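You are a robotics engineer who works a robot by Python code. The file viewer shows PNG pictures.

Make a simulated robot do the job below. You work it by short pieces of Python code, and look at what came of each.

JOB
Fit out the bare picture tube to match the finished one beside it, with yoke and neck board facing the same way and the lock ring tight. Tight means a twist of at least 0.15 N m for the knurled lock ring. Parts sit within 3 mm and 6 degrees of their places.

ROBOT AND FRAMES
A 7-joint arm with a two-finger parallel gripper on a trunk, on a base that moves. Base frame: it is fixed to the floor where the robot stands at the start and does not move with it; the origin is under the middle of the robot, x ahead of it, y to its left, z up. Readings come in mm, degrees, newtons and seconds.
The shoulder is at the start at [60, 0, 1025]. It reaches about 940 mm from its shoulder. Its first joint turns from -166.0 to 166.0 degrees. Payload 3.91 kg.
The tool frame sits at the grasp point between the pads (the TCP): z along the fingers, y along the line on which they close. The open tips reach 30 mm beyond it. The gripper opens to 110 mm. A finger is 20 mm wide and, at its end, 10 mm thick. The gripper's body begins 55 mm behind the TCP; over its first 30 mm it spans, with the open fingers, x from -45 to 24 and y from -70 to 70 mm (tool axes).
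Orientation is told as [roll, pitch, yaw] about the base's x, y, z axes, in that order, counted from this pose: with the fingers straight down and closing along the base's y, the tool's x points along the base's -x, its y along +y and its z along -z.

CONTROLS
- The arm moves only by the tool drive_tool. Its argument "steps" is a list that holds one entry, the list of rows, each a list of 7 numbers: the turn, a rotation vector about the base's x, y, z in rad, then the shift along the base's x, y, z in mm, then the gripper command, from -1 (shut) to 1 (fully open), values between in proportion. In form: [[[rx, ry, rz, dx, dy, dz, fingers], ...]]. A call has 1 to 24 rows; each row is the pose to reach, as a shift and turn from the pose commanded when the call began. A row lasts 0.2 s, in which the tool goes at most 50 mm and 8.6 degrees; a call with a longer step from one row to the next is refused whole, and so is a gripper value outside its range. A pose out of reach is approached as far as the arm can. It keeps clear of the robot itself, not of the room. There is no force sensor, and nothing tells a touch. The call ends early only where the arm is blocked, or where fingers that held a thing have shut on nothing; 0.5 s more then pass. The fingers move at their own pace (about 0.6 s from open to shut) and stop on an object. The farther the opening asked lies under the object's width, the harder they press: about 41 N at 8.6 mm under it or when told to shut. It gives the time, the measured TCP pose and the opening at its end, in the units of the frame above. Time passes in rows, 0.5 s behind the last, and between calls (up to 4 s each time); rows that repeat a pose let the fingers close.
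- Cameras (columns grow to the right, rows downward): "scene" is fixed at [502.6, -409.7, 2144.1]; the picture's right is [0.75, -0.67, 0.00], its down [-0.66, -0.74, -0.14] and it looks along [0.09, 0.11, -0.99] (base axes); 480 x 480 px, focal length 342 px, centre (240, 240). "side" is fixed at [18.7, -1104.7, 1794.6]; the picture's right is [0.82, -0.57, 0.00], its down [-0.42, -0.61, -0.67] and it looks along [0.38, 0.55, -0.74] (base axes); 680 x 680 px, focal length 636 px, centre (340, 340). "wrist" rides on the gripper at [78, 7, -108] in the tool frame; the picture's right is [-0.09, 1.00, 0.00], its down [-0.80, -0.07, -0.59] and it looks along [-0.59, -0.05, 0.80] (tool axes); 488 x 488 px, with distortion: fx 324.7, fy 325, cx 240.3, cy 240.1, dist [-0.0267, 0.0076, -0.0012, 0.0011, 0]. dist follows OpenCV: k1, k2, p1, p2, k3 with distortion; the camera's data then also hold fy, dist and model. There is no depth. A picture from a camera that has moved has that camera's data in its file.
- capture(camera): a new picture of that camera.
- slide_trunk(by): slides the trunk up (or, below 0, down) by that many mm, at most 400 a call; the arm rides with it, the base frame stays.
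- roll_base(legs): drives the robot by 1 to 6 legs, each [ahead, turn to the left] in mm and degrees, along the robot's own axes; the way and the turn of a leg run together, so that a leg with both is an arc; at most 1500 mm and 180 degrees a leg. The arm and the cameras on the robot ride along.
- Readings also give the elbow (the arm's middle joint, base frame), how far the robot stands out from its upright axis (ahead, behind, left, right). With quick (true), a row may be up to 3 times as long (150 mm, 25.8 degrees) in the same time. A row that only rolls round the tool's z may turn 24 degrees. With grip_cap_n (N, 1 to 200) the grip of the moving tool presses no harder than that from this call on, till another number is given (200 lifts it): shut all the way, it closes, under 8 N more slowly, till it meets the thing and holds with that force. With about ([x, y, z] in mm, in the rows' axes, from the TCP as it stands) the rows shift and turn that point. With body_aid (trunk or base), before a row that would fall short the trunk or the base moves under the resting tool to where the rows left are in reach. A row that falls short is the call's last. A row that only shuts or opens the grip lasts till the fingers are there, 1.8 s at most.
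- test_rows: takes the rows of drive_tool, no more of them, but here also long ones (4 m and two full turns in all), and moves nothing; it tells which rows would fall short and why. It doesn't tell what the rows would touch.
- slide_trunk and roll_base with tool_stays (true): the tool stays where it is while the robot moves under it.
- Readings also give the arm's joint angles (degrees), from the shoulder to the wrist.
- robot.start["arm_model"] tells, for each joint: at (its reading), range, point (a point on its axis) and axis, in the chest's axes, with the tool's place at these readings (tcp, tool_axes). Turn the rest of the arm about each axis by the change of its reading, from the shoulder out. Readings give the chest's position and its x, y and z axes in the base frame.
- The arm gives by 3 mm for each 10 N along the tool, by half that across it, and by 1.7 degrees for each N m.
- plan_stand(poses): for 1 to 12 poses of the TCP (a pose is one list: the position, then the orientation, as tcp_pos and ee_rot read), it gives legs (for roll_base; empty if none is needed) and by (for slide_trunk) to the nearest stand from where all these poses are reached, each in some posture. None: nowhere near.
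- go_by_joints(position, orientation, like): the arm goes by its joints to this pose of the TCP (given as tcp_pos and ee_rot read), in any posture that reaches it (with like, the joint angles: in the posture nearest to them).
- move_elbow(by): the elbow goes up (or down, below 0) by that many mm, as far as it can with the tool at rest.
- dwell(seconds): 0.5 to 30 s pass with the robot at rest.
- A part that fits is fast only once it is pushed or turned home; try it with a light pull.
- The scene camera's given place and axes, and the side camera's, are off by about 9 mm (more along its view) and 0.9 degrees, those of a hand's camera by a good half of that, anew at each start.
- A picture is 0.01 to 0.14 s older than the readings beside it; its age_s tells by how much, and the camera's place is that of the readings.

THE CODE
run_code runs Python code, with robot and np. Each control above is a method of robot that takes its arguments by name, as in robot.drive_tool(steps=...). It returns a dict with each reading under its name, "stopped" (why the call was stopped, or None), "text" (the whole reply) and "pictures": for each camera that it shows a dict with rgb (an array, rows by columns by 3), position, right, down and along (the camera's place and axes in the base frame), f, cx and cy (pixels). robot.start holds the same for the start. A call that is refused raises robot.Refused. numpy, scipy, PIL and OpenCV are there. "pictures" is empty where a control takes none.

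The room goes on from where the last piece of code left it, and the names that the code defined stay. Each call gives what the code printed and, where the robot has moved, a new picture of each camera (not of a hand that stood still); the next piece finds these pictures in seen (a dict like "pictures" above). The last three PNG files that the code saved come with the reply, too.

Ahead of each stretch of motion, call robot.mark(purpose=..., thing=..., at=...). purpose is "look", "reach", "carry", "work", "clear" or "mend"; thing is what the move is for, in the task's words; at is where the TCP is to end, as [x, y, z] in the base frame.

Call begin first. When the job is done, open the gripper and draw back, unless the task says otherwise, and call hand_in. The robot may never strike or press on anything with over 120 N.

Request:
begin()

```text
The code runs in /workdir/runs/start0.
time: 0.0
tcp_pos: [-58.3, -404.9, 1212.6]
ee_rot: [0.0, 0.1, -0.1]
finger_gap: 109.9
joint angles: [106.8, 4.8, 0.6, 88.7, -0.1, 86.5, -106.3]
elbow: [38.0, -66.4, 1403.7]
trunk travel left (down, up): [-470.0, 140.0]
robot x, y, heading: [-3.7, -1.4, 0.2]
stands out: [254.0, 253.0, 258.0, 474.0]
chest position: [0.8, -0.6, 1025.1]
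chest axes: [[1.0, 0.0, 0.0], [0.0, 1.0, 0.0], [0.0, 0.0, 1.0]]
at 0 s; pictures: scene, wrist, side
```

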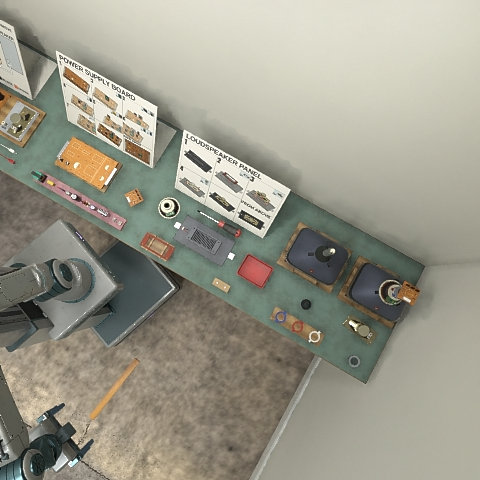

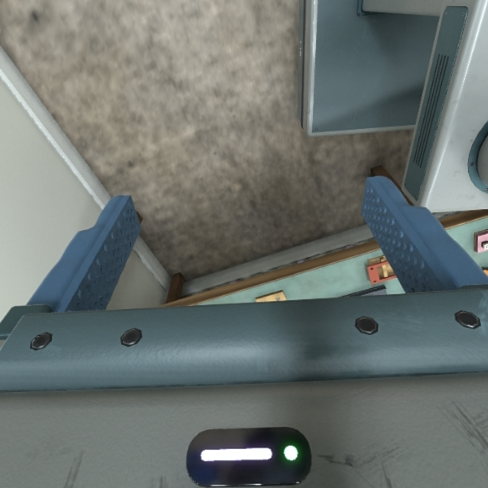

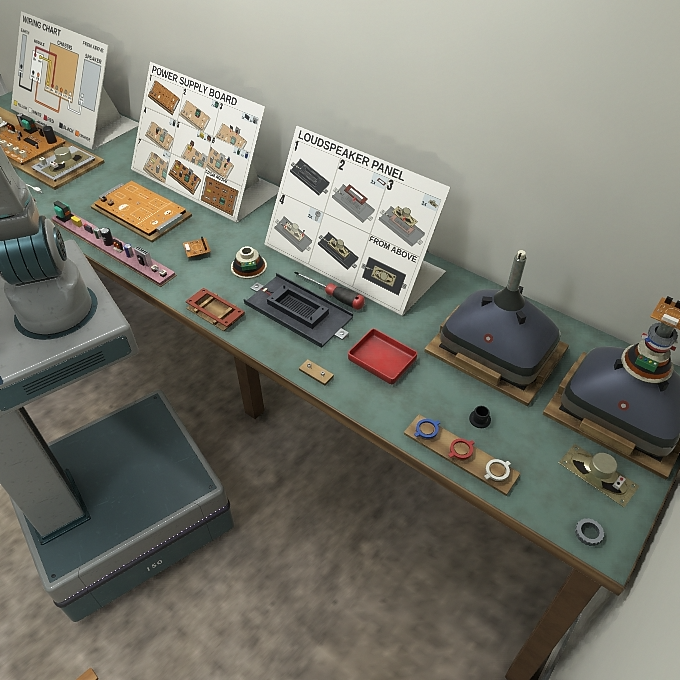

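```python
from PIL import Image
import cv2, os
print(robot.start.keys())
for k,v in robot.start.items():
    if k not in('pictures','text'): print(k,v)
P=robot.start['pictures']
for k,v in P.items():
    print(k,{a:b for a,b in v.items() if a!='rgb'})
def crop(pic,box,s,name):
    im=Image.fromarray(pic['rgb'] if isinstance(pic,dict) else pic).crop(box)
    im=im.resize((int(im.width*s),int(im.height*s)),Image.BICUBIC); im.save(name)
crop(P['side'],(560,280,680,480),6,'a.png')
crop(P['side'],(400,230,680,570),3.5,'b.png')
crop(P['scene'],(260,210,440,390),6,'c.png')
print(os.getcwd())
```

```text
dict_keys(['stopped', 'text', 'time', 'tcp_pos', 'ee_rot', 'finger_gap', 'joint angles', 'elbow', 'trunk travel left (down, up)', 'robot x, y, heading', 'stands out', 'chest position', 'chest axes', 'pictures', 'arm_model'])
stopped None
time 0.0
tcp_pos [-58.3, -404.9, 1212.6]
ee_rot [0.0, 0.1, -0.1]
finger_gap 109.9
joint angles [106.8, 4.8, 0.6, 88.7, -0.1, 86.5, -106.3]
elbow [38.0, -66.4, 1403.7]
trunk travel left (down, up) [-470.0, 140.0]
robot x, y, heading [-3.7, -1.4, 0.2]
stands out [254.0, 253.0, 258.0, 474.0]
chest position [0.8, -0.6, 1025.1]
chest axes [[1.0, 0.0, 0.0], [0.0, 1.0, 0.0], [0.0, 0.0, 1.0]]
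arm_model {'at': [106.83, 4.78, 0.55, 88.68, -0.05, 86.53, -106.27], 'range': [[-164.0, 164.0], [-84.0, 118.0], [-147.0, 147.0], [2.0, 147.0], [-164.0, 164.0], [-115.0, 115.0], [-172.0, 172.0]], 'point': [[60.0, 0.0, -159.9], [60.0, 0.0, 0.1], [57.3, -9.0, 113.7], [40.3, -66.4, 375.6], [8.3, -175.9, 406.6], [-58.3, -404.0, 392.2], [-58.3, -404.0, 322.2]], 'axis': [[0.0, 0.0, -1.0], [0.9572, -0.2895, 0.0], [-0.0241, -0.0797, 0.9965], [0.9599, -0.2803, 0.0008], [-0.2798, -0.9582, -0.0603], [0.9599, -0.2803, -0.0001], [-0.0002, -0.0001, -1.0]], 'slides': [False, False, False, False, False, False, False], 'tcp': [-58.3, -404.0, 187.2], 'tool_axes': [[-1.0, 0.0, 0.0002], [0.0, 1.0, -0.0001], [-0.0002, -0.0001, -1.0]]}
scene {'position': array([ 502.6, -409.7, 2144.1]), 'right': array([ 0.7468, -0.6651,  0.    ]), 'down': array([-0.6583, -0.7391, -0.1427]), 'along': array([ 0.0949,  0.1066, -0.9898]), 'f': 342.1, 'cx': 240.0, 'cy': 240.0, 'age_s': 0.065}
wrist {'position': array([-134.2, -397.5, 1321.2]), 'right': array([ 8.810e-02,  9.961e-01, -8.000e-04]), 'down': array([ 0.8019, -0.0705,  0.5932]), 'along': array([ 0.5908, -0.0529, -0.805 ]), 'f': 324.7, 'cx': 240.3, 'cy': 240.1, 'fy': 325.0, 'dist': array([-0.0267,  0.0076, -0.0012,  0.0011,  0.    ]), 'model': 'radial', 'age_s': 0.022}
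side {'position': array([   18.7, -1104.7,  1794.6]), 'right': array([ 0.8227, -0.5685,  0.    ]), 'down': array([-0.421 , -0.6092, -0.672 ]), 'along': array([ 0.3821,  0.5528, -0.7405]), 'f': 636.1, 'cx': 340.0, 'cy': 340.0, 'age_s': 0.075}
/workdir/runs/start0
at 0 s; pictures: a.png, b.png, c.png
```

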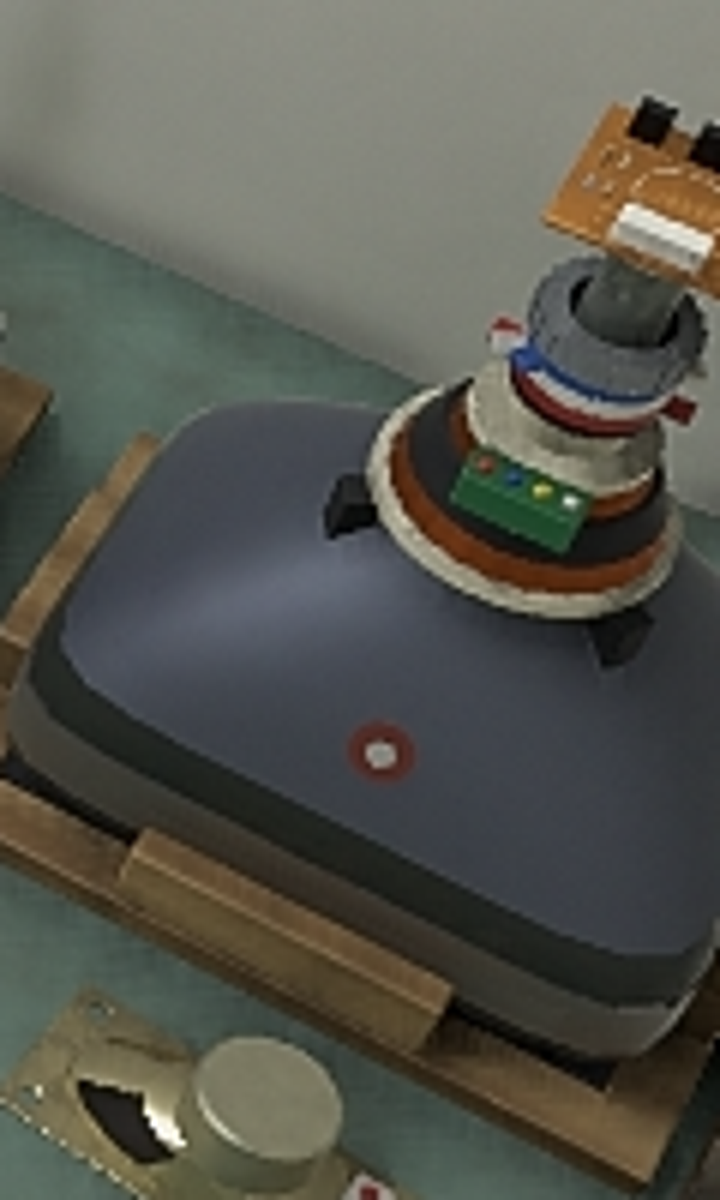

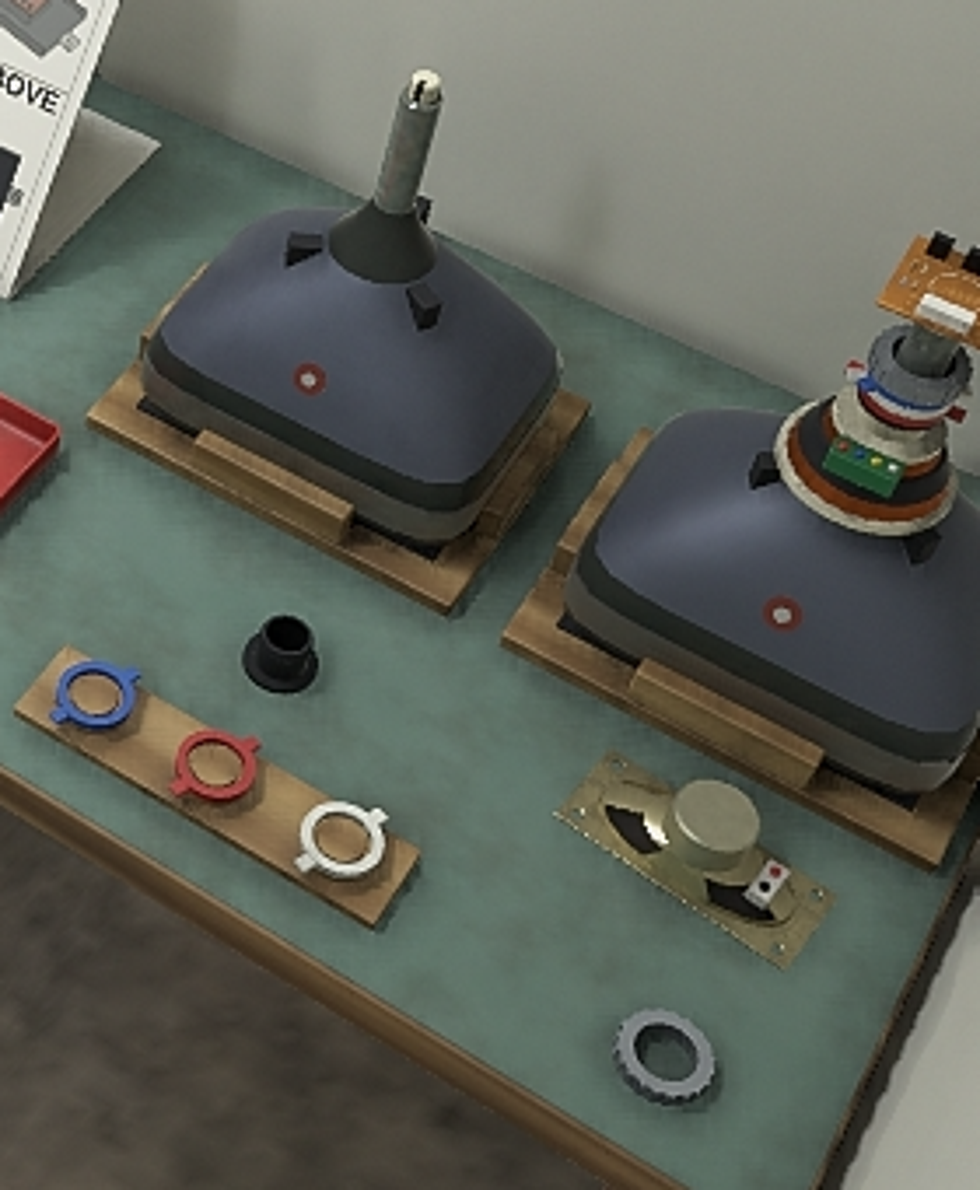

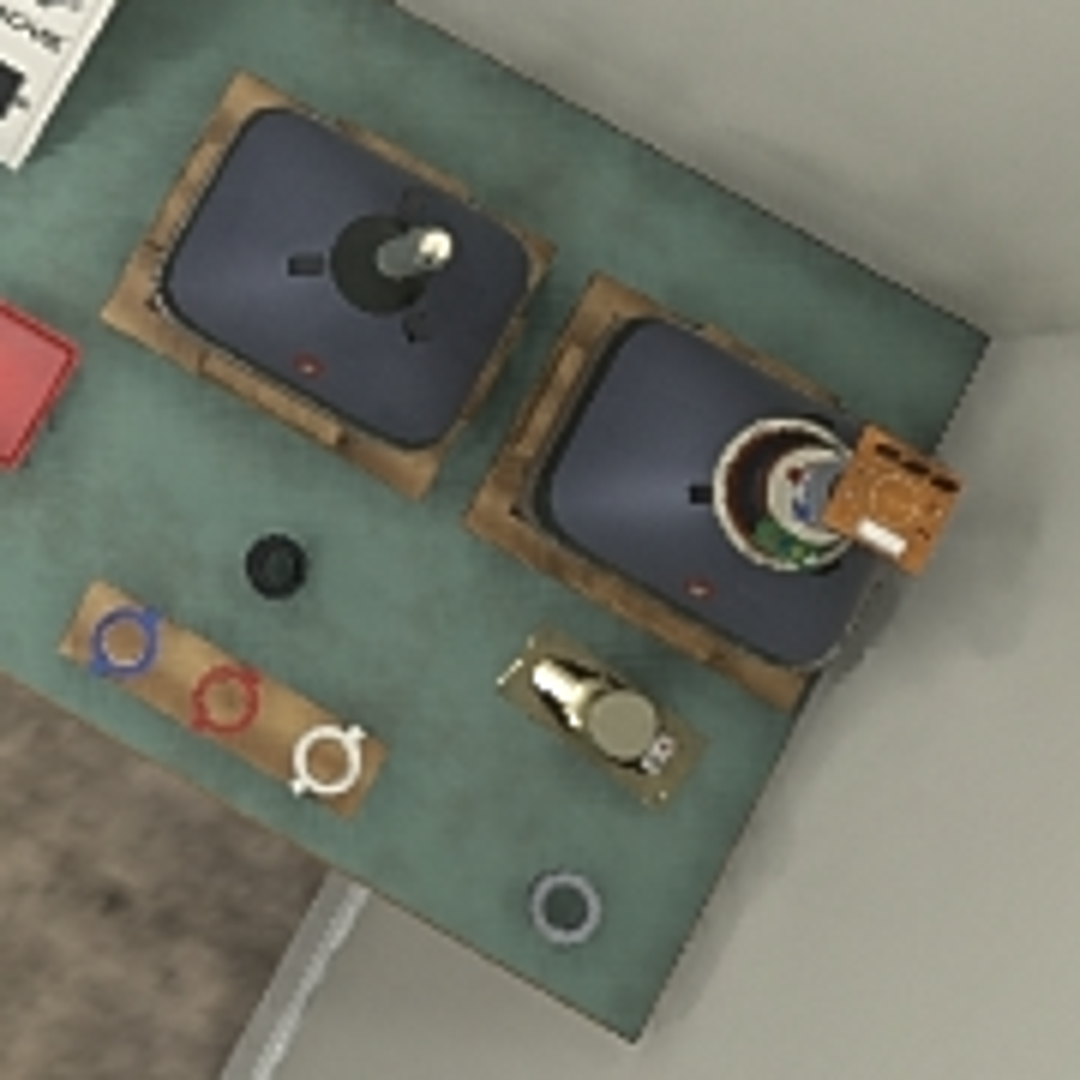

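```python
crop(P['side'],(170,220,290,300),9,'a.png')
crop(P['scene'],(115,175,195,235),12,'b.png')
crop(P['side'],(610,285,680,395),11,'c.png')
def ray(c,u,v):
    if 'dist' in c:
        K=np.array([[c['f'],0,c['cx']],[0,c.get('fy',c['f']),c['cy']],[0,0,1]])
        x,y=cv2.undistortPoints(np.array([[[u,v]]],float),K,np.array(c['dist']))[0,0]
    else:
        x=(u-c['cx'])/c['f'];y=(v-c['cy'])/c['f']
    d=np.array(c['along'])+x*np.array(c['right'])+y*np.array(c['down'])
    return np.array(c['position'],float),d/np.linalg.norm(d)
def tri(*obs):
    A=np.zeros((3,3));b=np.zeros(3);rs=[]
    for c,u,v in obs:
        o,d=ray(c,u,v);M=np.eye(3)-np.outer(d,d);A+=M;b+=M@o;rs.append((o,M))
    p=np.linalg.solve(A,b)
    return p.round(1),[round(float(np.linalg.norm(M@(p-o))),1) for o,M in rs]
def onz(c,u,v,z):
    o,d=ray(c,u,v);return (o+d*(z-o[2])/d[2])
def proj(c,p):
    p=np.atleast_2d(np.array(p,float))-c['position']
    x=p@c['right']/(p@c['along']);y=p@c['down']/(p@c['along'])
    if 'dist' in c:
        k1,k2,p1,p2,k3=c['dist'];r2=x*x+y*y;f=1+k1*r2+k2*r2**2+k3*r2**3
        x,y=x*f+2*p1*x*y+p2*(r2+2*x*x),y*f+p1*(r2+2*y*y)+2*p2*x*y
    return np.stack([c['cx']+c['f']*x,c['cy']+c.get('fy',c['f'])*y],-1)
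S=P['scene'];D=P['side']
def sc(x,y):return (S,260+x/6,210+y/6)
def sd(x,y):return (D,400+x/3.5,230+y/3.5)
for n,a,b in [('blue',(125,641),(97,694)),('red',(226,700),(216,765)),('white',(327,761),(342,839)),('lock',(565,908),(666,1052)),('sleeve top',(278,567),(289,634)),('neck top',(435,245),(425,82)),('anode',(309,366),(309,380)),('anode2',(698,588),(782,614)),('cradle corner',(103,315),(88,415)),('cradle c2',(425,498),(449,610))]:
    print(n,tri(sc(*a),sd(*b)))
print('yoke',tri((S,168,206),(D,247,253)))
print('board',tri((S,135,197),(D,196,247)))
print('table corner',tri((S,366,384),(D,624,587)))
print('board2 conn',tri(sc(882,538),sd(946,313)))
```

```text
blue (array([ 560.7, -606.9,  743.5]), [10.9, 10.9])
red (array([ 584.7, -680.2,  742.8]), [10.9, 10.9])
white (array([ 607.8, -753.8,  744.2]), [11.3, 11.3])
lock (array([ 661.6, -931.7,  732.4]), [12.5, 12.5])
sleeve top (array([ 671.2, -640.3,  751.8]), [13.5, 13.5])
neck top (array([ 825.4, -526.7, 1008.6]), [9.8, 9.8])
anode (array([ 762. , -547.2,  827.1]), [10.4, 10.4])
anode2 (array([ 850.4, -814.5,  826.3]), [12.3, 12.3])
cradle corner (array([ 698. , -436.3,  734.5]), [10.4, 10.4])
cradle c2 (array([ 777.2, -674.3,  730.8]), [9.9, 9.9])
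yoke (array([514.8,  34.7, 773.1]), [9.3, 9.3])
board (array([435.4, 168.9, 738.8]), [8.7, 8.7])
table corner (array([  637.1, -1029.7,   719.5]), [12.3, 12.3])
board2 conn (array([ 891.3, -801.7, 1022.5]), [10.3, 10.3])
at 0 s; pictures: a.png, b.png, c.png
```

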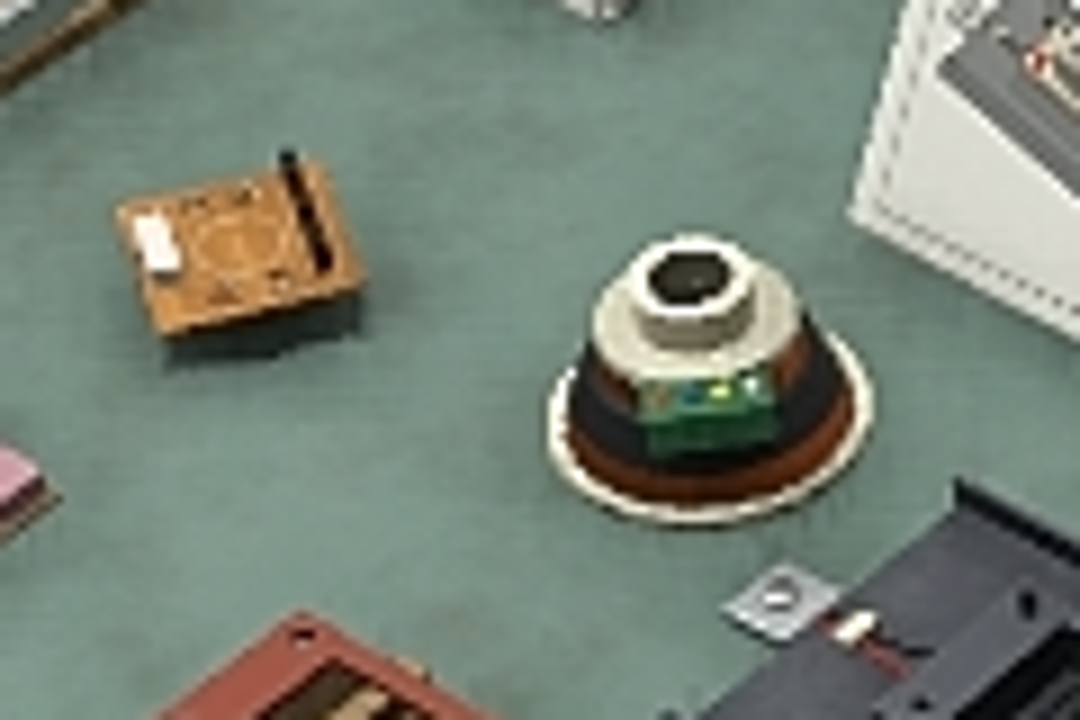

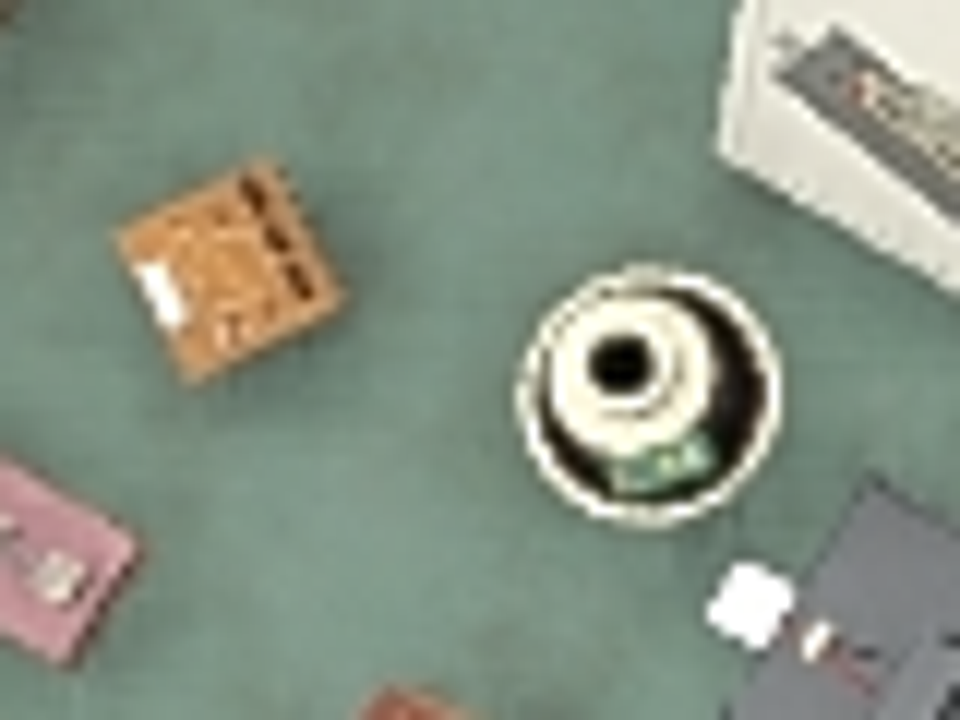

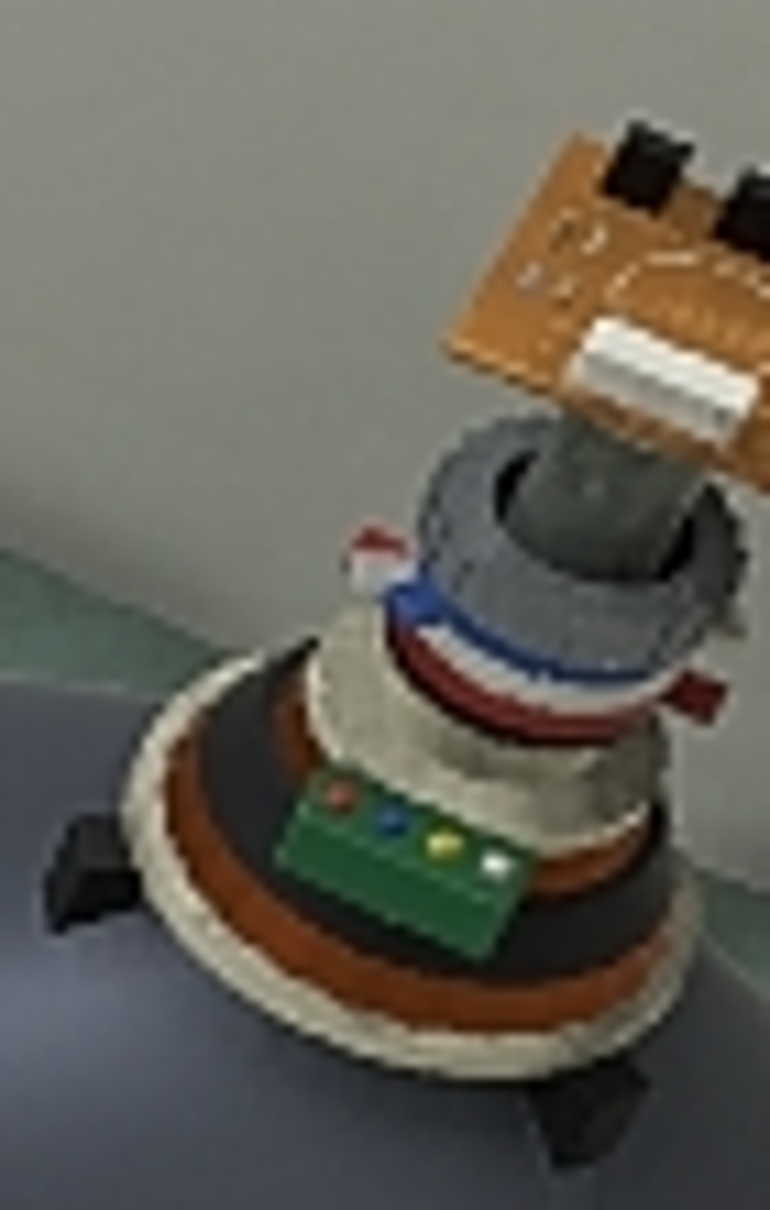

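```python
for n,(u,v,z) in {'leg foot a':(245,416,0),'leg foot b':(257,420,0),'leg foot c':(264,411,0),'edge1':(100,258,725),'edge2':(624,587,725),'edge3':(400,448,725)}.items():
    print(n,onz(D,u,v,z).round())
for n,(u,v,z) in {'wall1':(316,357,0),'wall2':(250,478,0),'edge1':(0,170,725),'edge2':(366,384,725),'back1':(424,266,725),'back2':(295,193,725)}.items():
    print(n,onz(S,u,v,z).round())
crop(P['side'],(0,200,340,680),2.5,'a.png')
crop(P['scene'],(0,160,260,480),3.5,'b.png')
poses=[[515,35,790,0,0,0],[435,169,760,0,0,0],[825,-527,1120,0,0,18],[825,-527,930,0,0,18],[662,-932,750,0,0,-40]]
print(robot.plan_stand(poses=poses))
```

```text
leg foot a [476. 130.   0.]
leg foot b [501.  92.   0.]
leg foot c [540. 112.   0.]
edge1 [225. 279. 725.]
edge2 [  645. -1038.   725.]
edge3 [ 505. -609.  725.]
wall1 [  576. -1016.     0.]
wall2 [ -169. -1250.     0.]
edge1 [ 68. 661. 725.]
edge2 [  628. -1017.   725.]
back1 [1136. -846.  725.]
back2 [ 949. -262.  725.]
{'stopped': None, 'text': 'legs: [[0.0, -45.0], [530.3, 0.0], [0.0, 45.0]]\nby: 100.0', 'legs': [[0.0, -45.0], [530.3, 0.0], [0.0, 45.0]], 'by': 100.0, 'pictures': {}}
at 0 s; pictures: scene, wrist, side, a.png, b.png
```

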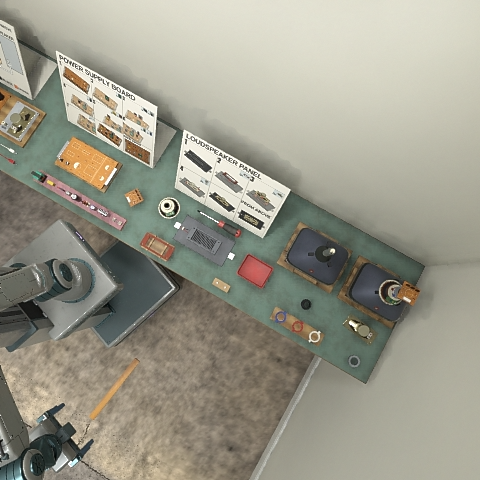

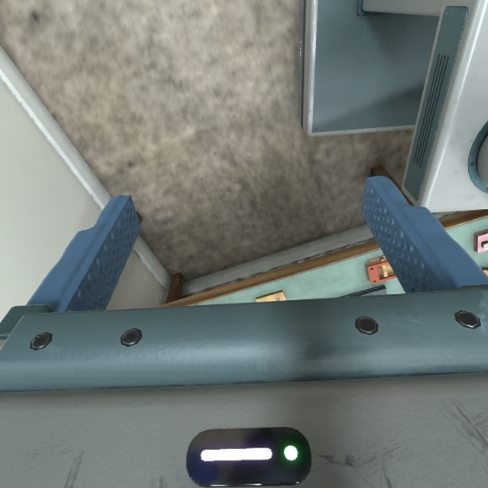

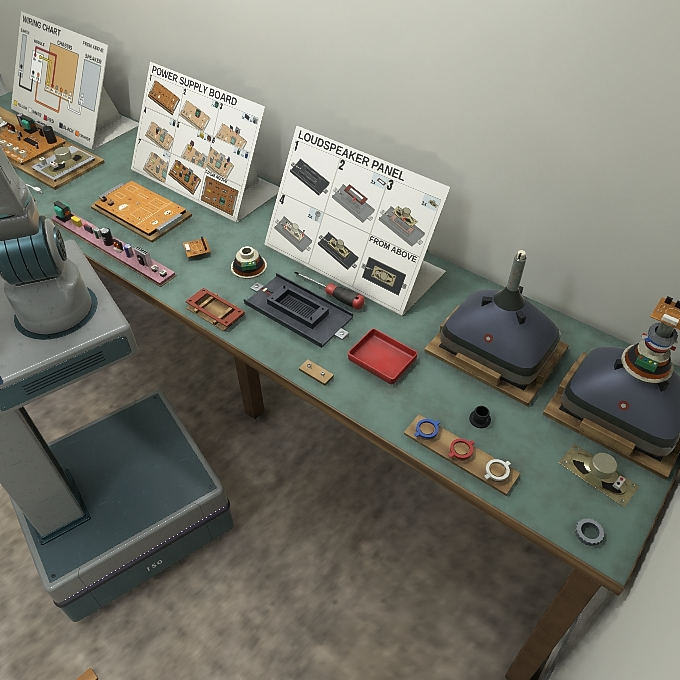

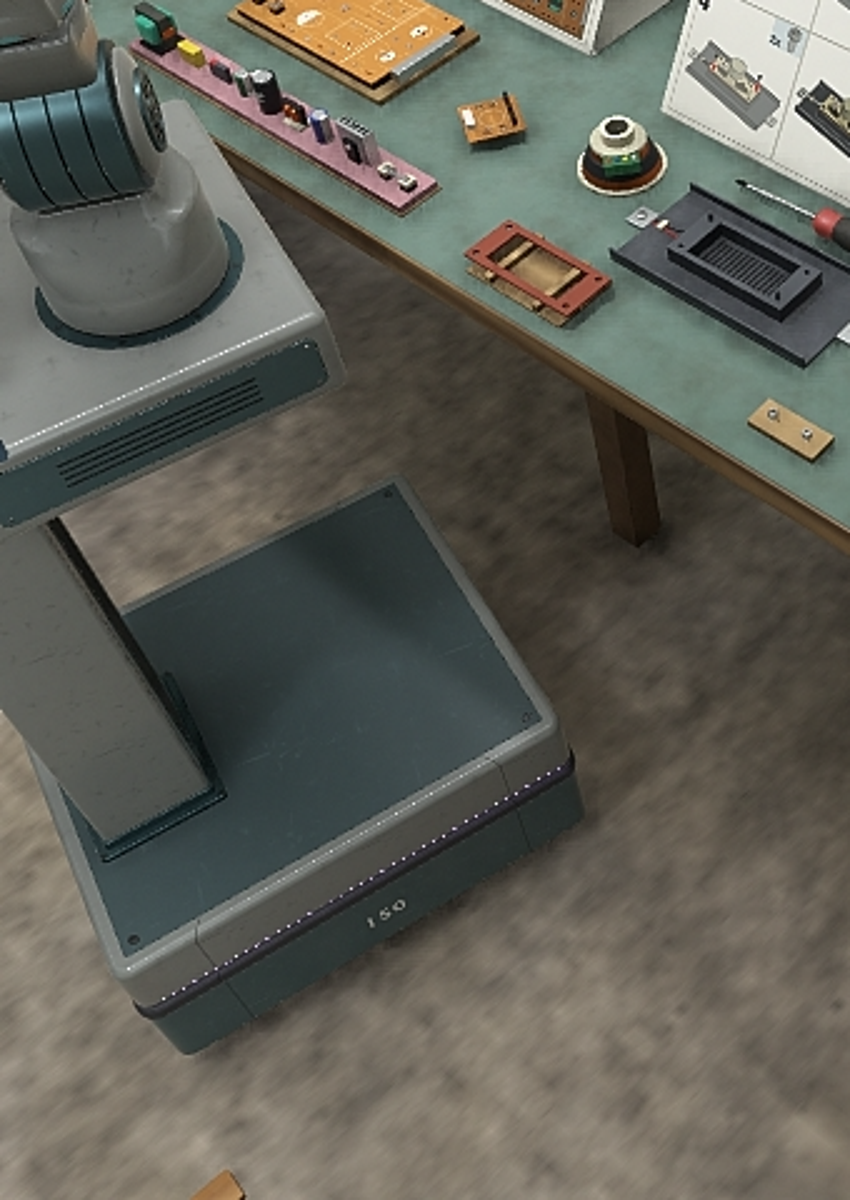

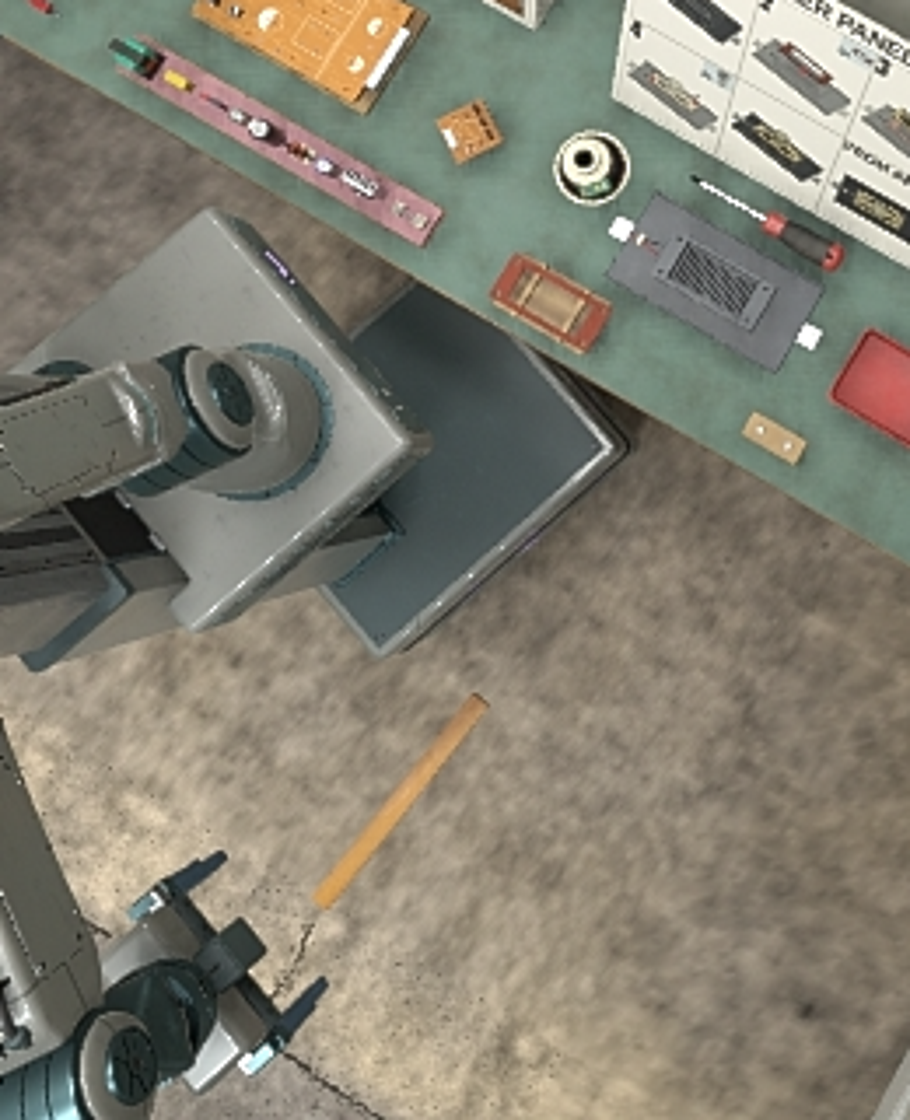

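```python
print(tri((S,137.5,360),(D,94,673)), onz(S,137.5,360,0).round(), onz(S,92,418,0).round())
print('chest FR top',tri((S,409/3.5,160+441/3.5),(D,322/2.5,200+315/2.5)))
print('chest FL top',tri((S,212/3.5,160+210/3.5),(D,180/2.5,200+100/2.5)))
print('base FR top',tri((S,618/3.5,160+445/3.5),(D,552/2.5,200+720/2.5)))
print('chest FR bottom', [onz(D,345/2.5,200+385/2.5,z).round() for z in (740,760,780,800)])
crop(P['side'],(60,650,130,680),10,'a.png')
crop(P['scene'],(80,345,150,430),9,'b.png')
crop(P['wrist'],(0,0,488,488),2,'c.png')
```

```text
(array([-261.1, -314.5,  -92.5]), [10.8, 10.8]) [-239. -314.    0.] [-647. -390.    0.]
chest FR top (array([168.9, -93. , 828.9]), [9.1, 9.1])
chest FL top (array([165.9, 251.5, 831.6]), [9.3, 9.3])
base FR top (array([ 247.3, -163.9,  173. ]), [8.0, 8.0])
chest FR bottom [array([174., -99., 740.]), array([ 172., -119.,  760.]), array([ 169., -138.,  780.]), array([ 166., -157.,  800.])]
at 0 s; pictures: a.png, b.png, c.png
```

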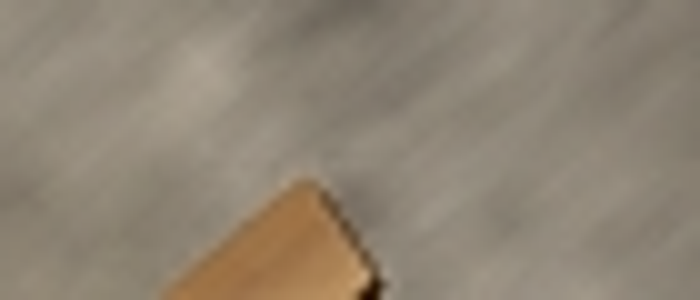

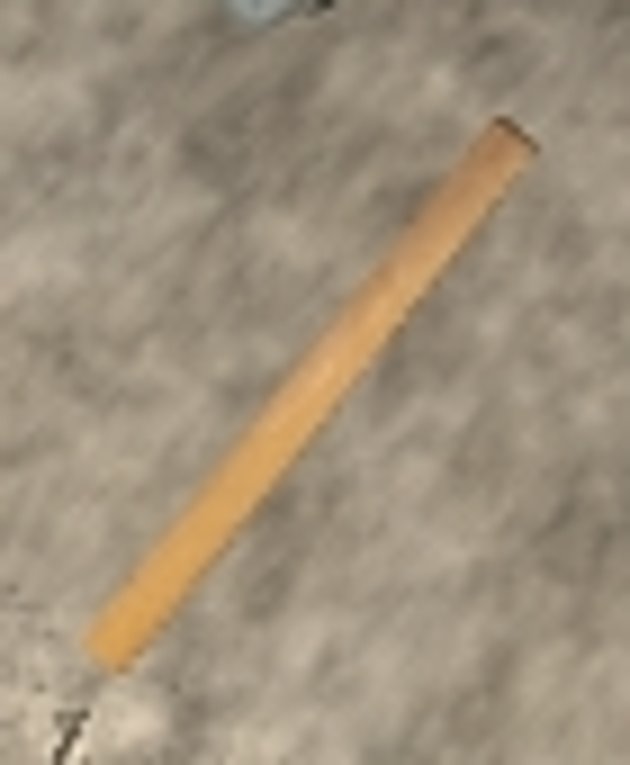

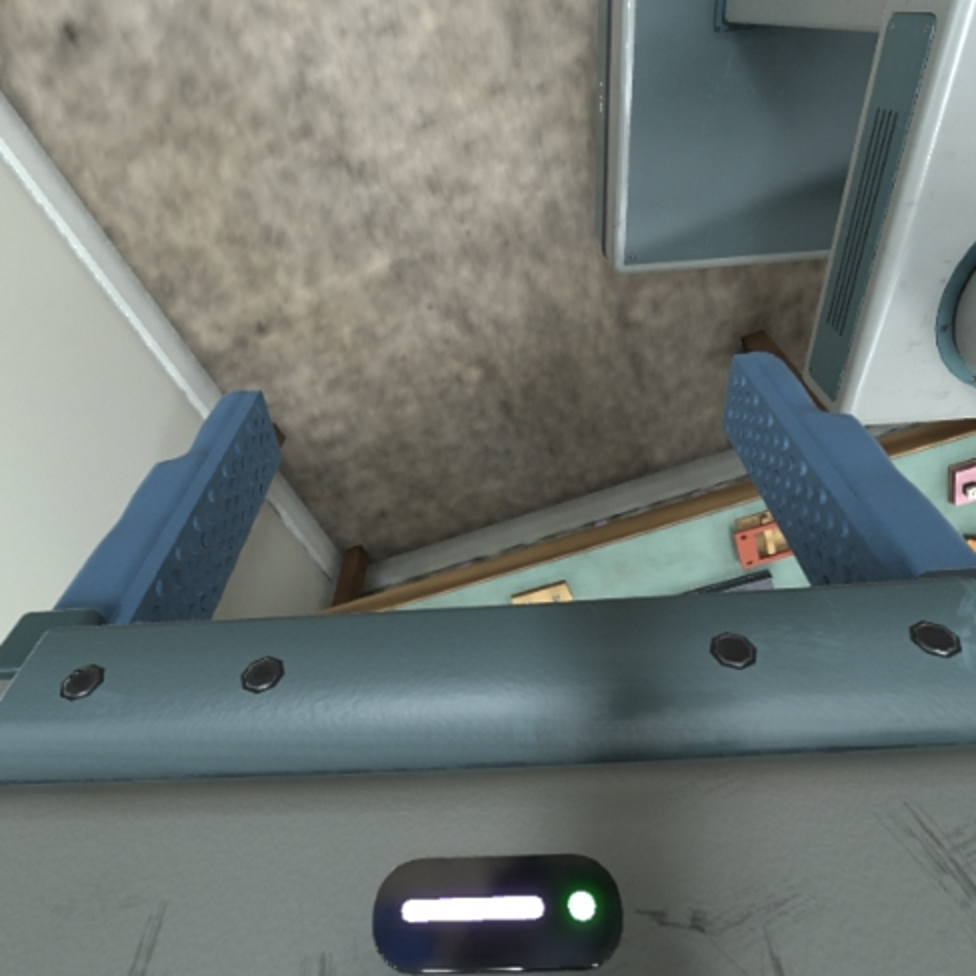

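```python
def show(r):
    print({k:r[k] for k in ('stopped','time','tcp_pos','ee_rot','finger_gap','joint angles','robot x, y, heading','chest position') if k in r})
robot.mark(purpose='reach',thing='yoke',at=[190,-860,1212])
r=robot.roll_base(legs=[[0,-76],[400,0],[130,84]])
print(r['text'])
```

```text
time: 9.2
tcp_pos: [203.0, -869.1, 1212.6]
ee_rot: [0.0, 0.1, 8.6]
finger_gap: 109.9
joint angles: [106.7, 4.8, 0.5, 88.7, -0.1, 86.5, -106.2]
elbow: [249.1, -518.9, 1401.8]
trunk travel left (down, up): [-470.0, 140.0]
robot x, y, heading: [197.6, -460.2, 8.8]
stands out: [258.0, 251.0, 258.0, 474.0]
chest position: [200.2, -461.2, 1025.2]
chest axes: [[0.9887, 0.1501, -0.0002], [-0.1501, 0.9887, 0.0], [0.0002, 0.0, 1.0]]
at 9 s; pictures: scene, wrist, side
```

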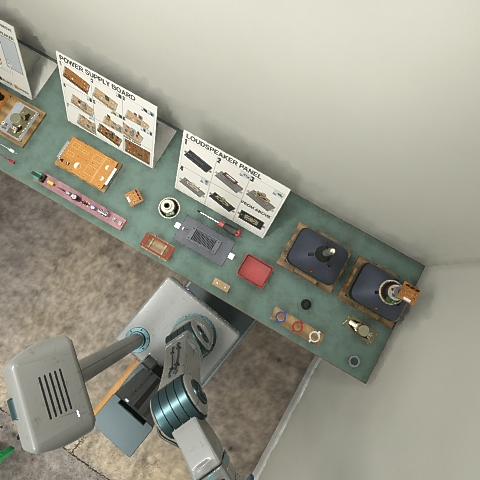

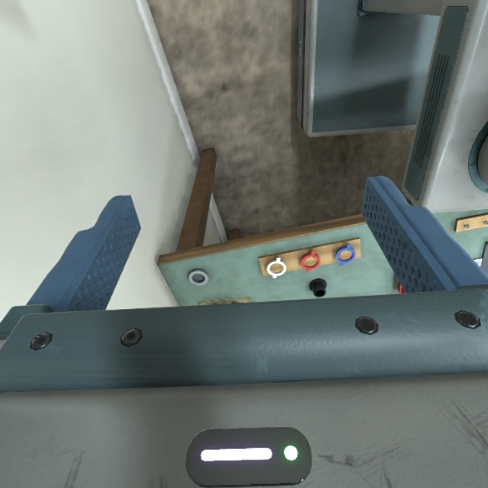

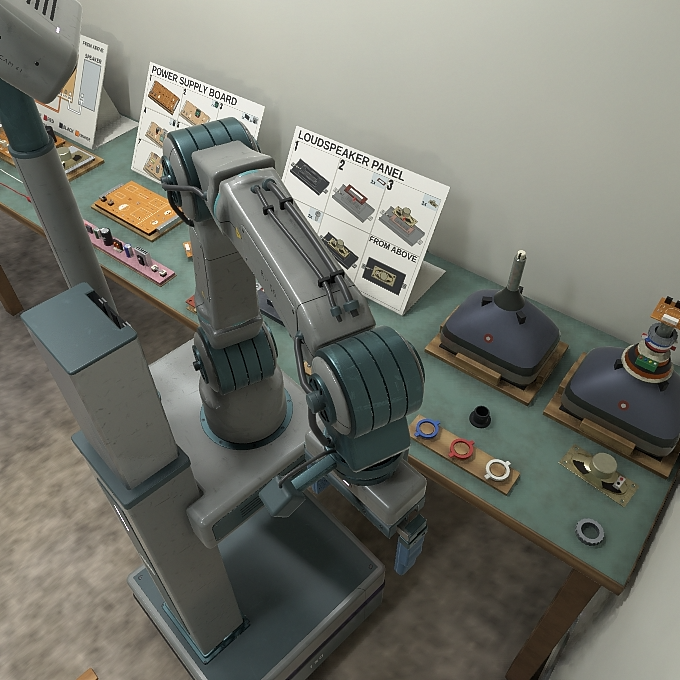

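```python
from scipy.spatial.transform import Rotation as Rot, Slerp
R0=np.diag([-1.,1,-1])
def Rof(e): return Rot.from_euler('xyz',e,degrees=True).as_matrix()@R0
V={}
def keep(name,r,pics=None):
    pics=pics or r['pictures']
    if 'wrist' not in pics:
        pics=robot.capture(camera='wrist')['pictures']
    c=dict(pics['wrist']);c['tcp']=np.array(r['tcp_pos']);c['rot']=np.array(r['ee_rot']);c['gap']=r['finger_gap'];c['q']=r.get('joint angles');V[name]=c
    return c
c=keep('v0',r,seen)
last=r
rc=robot.capture(camera='wrist');print(rc.keys(),rc['text'])
for n,w,s,d in [('lock',(198,277),sc(565,908),sd(666,1052)),('white',(276.5,267),sc(327,761),sd(342,839)),('blue',(345.5,254),sc(125,641),sd(97,694)),('corner',(157.5,263),(S,366,384),(D,624,587))]:
    print(n,tri((c,*w),s),tri((c,*w),d),tri((c,*w),s,d))
print(robot.test_rows(steps=[[[0,0,0.16,560,0,-110,1]]])['text'])
```

```text
dict_keys(['stopped', 'text', 'taken', 'pictures']) taken
lock (array([ 654.6, -928.1,  751.4]), [12.8, 12.8]) (array([ 663.1, -941.1,  749.3]), [1.2, 1.2]) (array([ 660.3, -933.9,  744.3]), [9.1, 17.4, 8.7])
white (array([ 603.3, -751.3,  761.7]), [10.6, 10.6]) (array([ 611.7, -761.8,  757.6]), [3.1, 3.1]) (array([ 607.9, -755.7,  754.7]), [7.4, 15.0, 8.9])
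blue (array([ 557.5, -605. ,  760.7]), [9.4, 9.4]) (array([ 559.4, -618.5,  765.2]), [4.4, 4.4]) (array([ 561.3, -608.7,  753.9]), [6.7, 13.8, 9.6])
corner (array([  629.4, -1024.2,   738.5]), [11.9, 11.9]) (array([  640.6, -1038.2,   732.2]), [0.4, 0.4]) (array([  635.6, -1031.1,   730.7]), [8.1, 16.7, 8.8])
every row is in reach
at 9 s; pictures: scene, wrist, side
```

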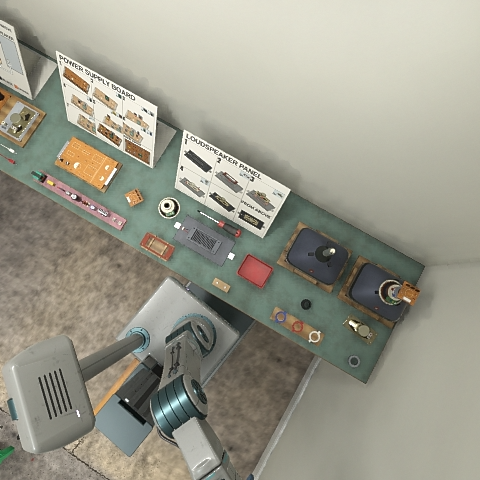

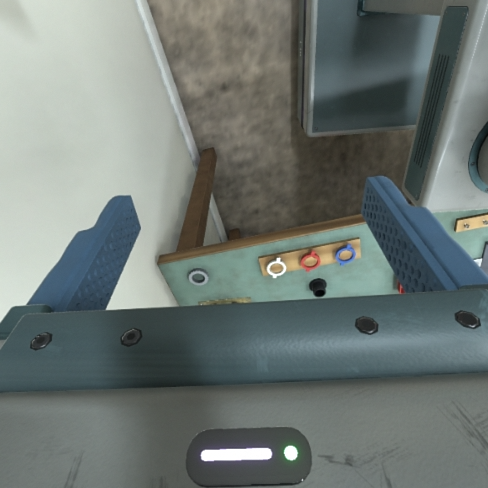

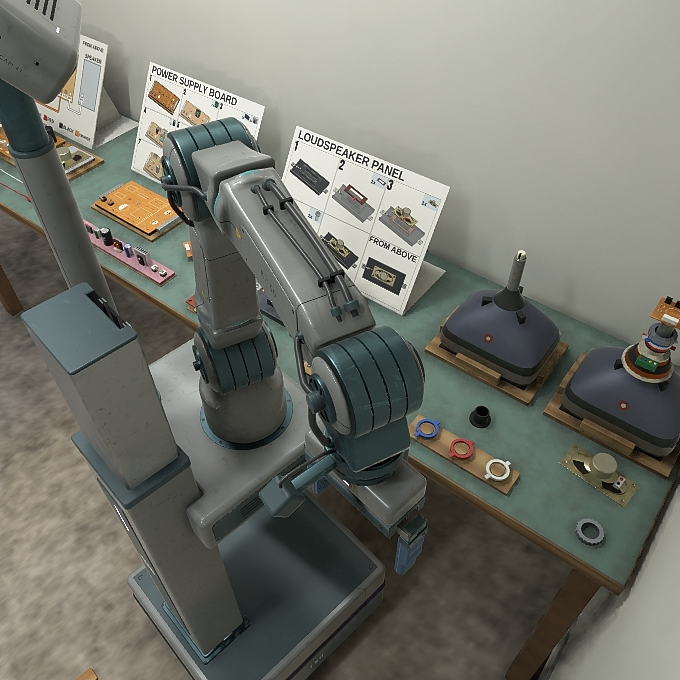

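```python
cmd={'p':np.array(last['tcp_pos'],float),'R':Rof(last['ee_rot']),'g':1.0}
def gcmd(mm): return float(np.clip(mm/55.-1,-1,1))
def plan(wps,v=45.,w=8.0,blend=True,ease=True):
    # wps: list of (pos, euler or None, grip or None[, speed]); returns absolute poses per row
    Ps=[cmd['p'].copy()];Rs=[cmd['R'].copy()];Gs=[cmd['g']];T=[0.]
    for wp in wps:
        p=np.array(wp[0],float);R=Rs[-1] if wp[1] is None else (Rof(wp[1]) if np.ndim(wp[1])==1 else wp[1]);g=Gs[-1] if wp[2] is None else wp[2]
        vv=wp[3] if len(wp)>3 else v
        a=np.degrees(Rot.from_matrix(R@Rs[-1].T).magnitude())
        T.append(T[-1]+max(np.linalg.norm(p-Ps[-1])/vv,a/w,0.3));Ps.append(p);Rs.append(R);Gs.append(g)
    T=np.array(T);Ps=np.array(Ps);sl=Slerp(T,Rot.from_matrix(Rs))
    n=int(np.ceil(T[-1]-1e-6));ts=np.linspace(0,T[-1],n+1)
    pos=np.stack([np.interp(ts,T,Ps[:,i]) for i in range(3)],1)
    if blend and n>=3:
        pp=np.vstack([pos[:1],pos,pos[-1:]]);pos=(pp[1:]+pp[:-1])/2
        tt=np.r_[ts[0],ts,ts[-1]];ts=(tt[1:]+tt[:-1])/2
    return [(pos[i],sl(min(ts[i],T[-1])).as_matrix(),float(np.interp(ts[i],T,Gs))) for i in range(1,len(ts))]
def rows_of(ps):
    return [[*map(float,Rot.from_matrix(R@cmd['R'].T).as_rotvec()),*map(float,p-cmd['p']),float(g)] for p,R,g in ps]
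def run(ps,**kw):
    global last
    k=int(np.ceil(len(ps)/24));m=int(np.ceil(len(ps)/k))
    for i in range(0,len(ps),m):
        ch=ps[i:i+m]
        r=robot.drive_tool(steps=[rows_of(ch)],**kw);last=r
        if r['stopped']:
            print('STOPPED',r['text']);cmd.update(p=np.array(r['tcp_pos']),R=Rof(r['ee_rot']),g=ch[-1][2]);return r
        cmd.update(p=ch[-1][0].copy(),R=ch[-1][1].copy(),g=ch[-1][2])
    e=np.degrees(Rot.from_matrix(Rof(r['ee_rot'])@cmd['R'].T).as_rotvec())
    print('t',r['time'],'tcp',r['tcp_pos'],r['ee_rot'],'gap',r['finger_gap'],'err',(np.array(r['tcp_pos'])-cmd['p']).round(1),e.round(2),'q',r['joint angles'],'chest',r['chest position'])
    return r
def go(wps,v=45.,w=8.0,blend=True,**kw): return run(plan(wps,v,w,blend),**kw)
def test(wps):
    ps=[(np.array(p,float),Rof(e),1.) for p,e,*_ in wps]
    print(robot.test_rows(steps=[rows_of(ps)])['text'])
NN=np.array([np.cos(np.radians(17.8)),np.sin(np.radians(17.8)),0]);TT=np.array([-NN[1],NN[0],0]);ZZ=np.array([0,0,1.])
def nt(n,t,z): return n*NN+t*TT+z*ZZ
def big(c,name='w.png',box=(0,0,488,320),s=2.5): crop(c,box,s,name)
p=nt(525,-1015,1065)
test([(p,[0,-25,10])])
robot.mark(purpose='look',thing='finished picture tube',at=p.round().tolist())
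r=go([(p,[0,-25,10],1)]);print(r['text'],r['pictures'].keys())
c=keep('v1',r);big(c)
```

```text
every row is in reach
t 12.8 tcp [809.1, -808.0, 1066.8] [0.1, -24.7, 9.9] gap 109.9 err [-1.  -2.1  1.8] [ 0.04  0.31 -0.06] q [59.1, 36.5, 20.6, 71.3, 6.4, 56.6, -48.2] chest [199.9, -461.2, 1025.7]
time: 12.8
tcp_pos: [809.1, -808.0, 1066.8]
ee_rot: [0.1, -24.7, 9.9]
finger_gap: 109.9
joint angles: [59.1, 36.5, 20.6, 71.3, 6.4, 56.6, -48.2]
elbow: [430.4, -638.1, 1308.8]
joints allow a turn about the tool's z of: [240.0, -160.0]
trunk travel left (down, up): [-470.0, 140.0]
robot x, y, heading: [197.6, -460.2, 8.8]
stands out: [575.0, 251.0, 258.0, 504.0]
chest position: [199.9, -461.2, 1025.7]
chest axes: [[0.9887, 0.1498, 0.0001], [-0.1498, 0.9887, 0.0], [-0.0001, 0.0, 1.0]] dict_keys([])
at 13 s; pictures: scene, wrist, side, w.png
```

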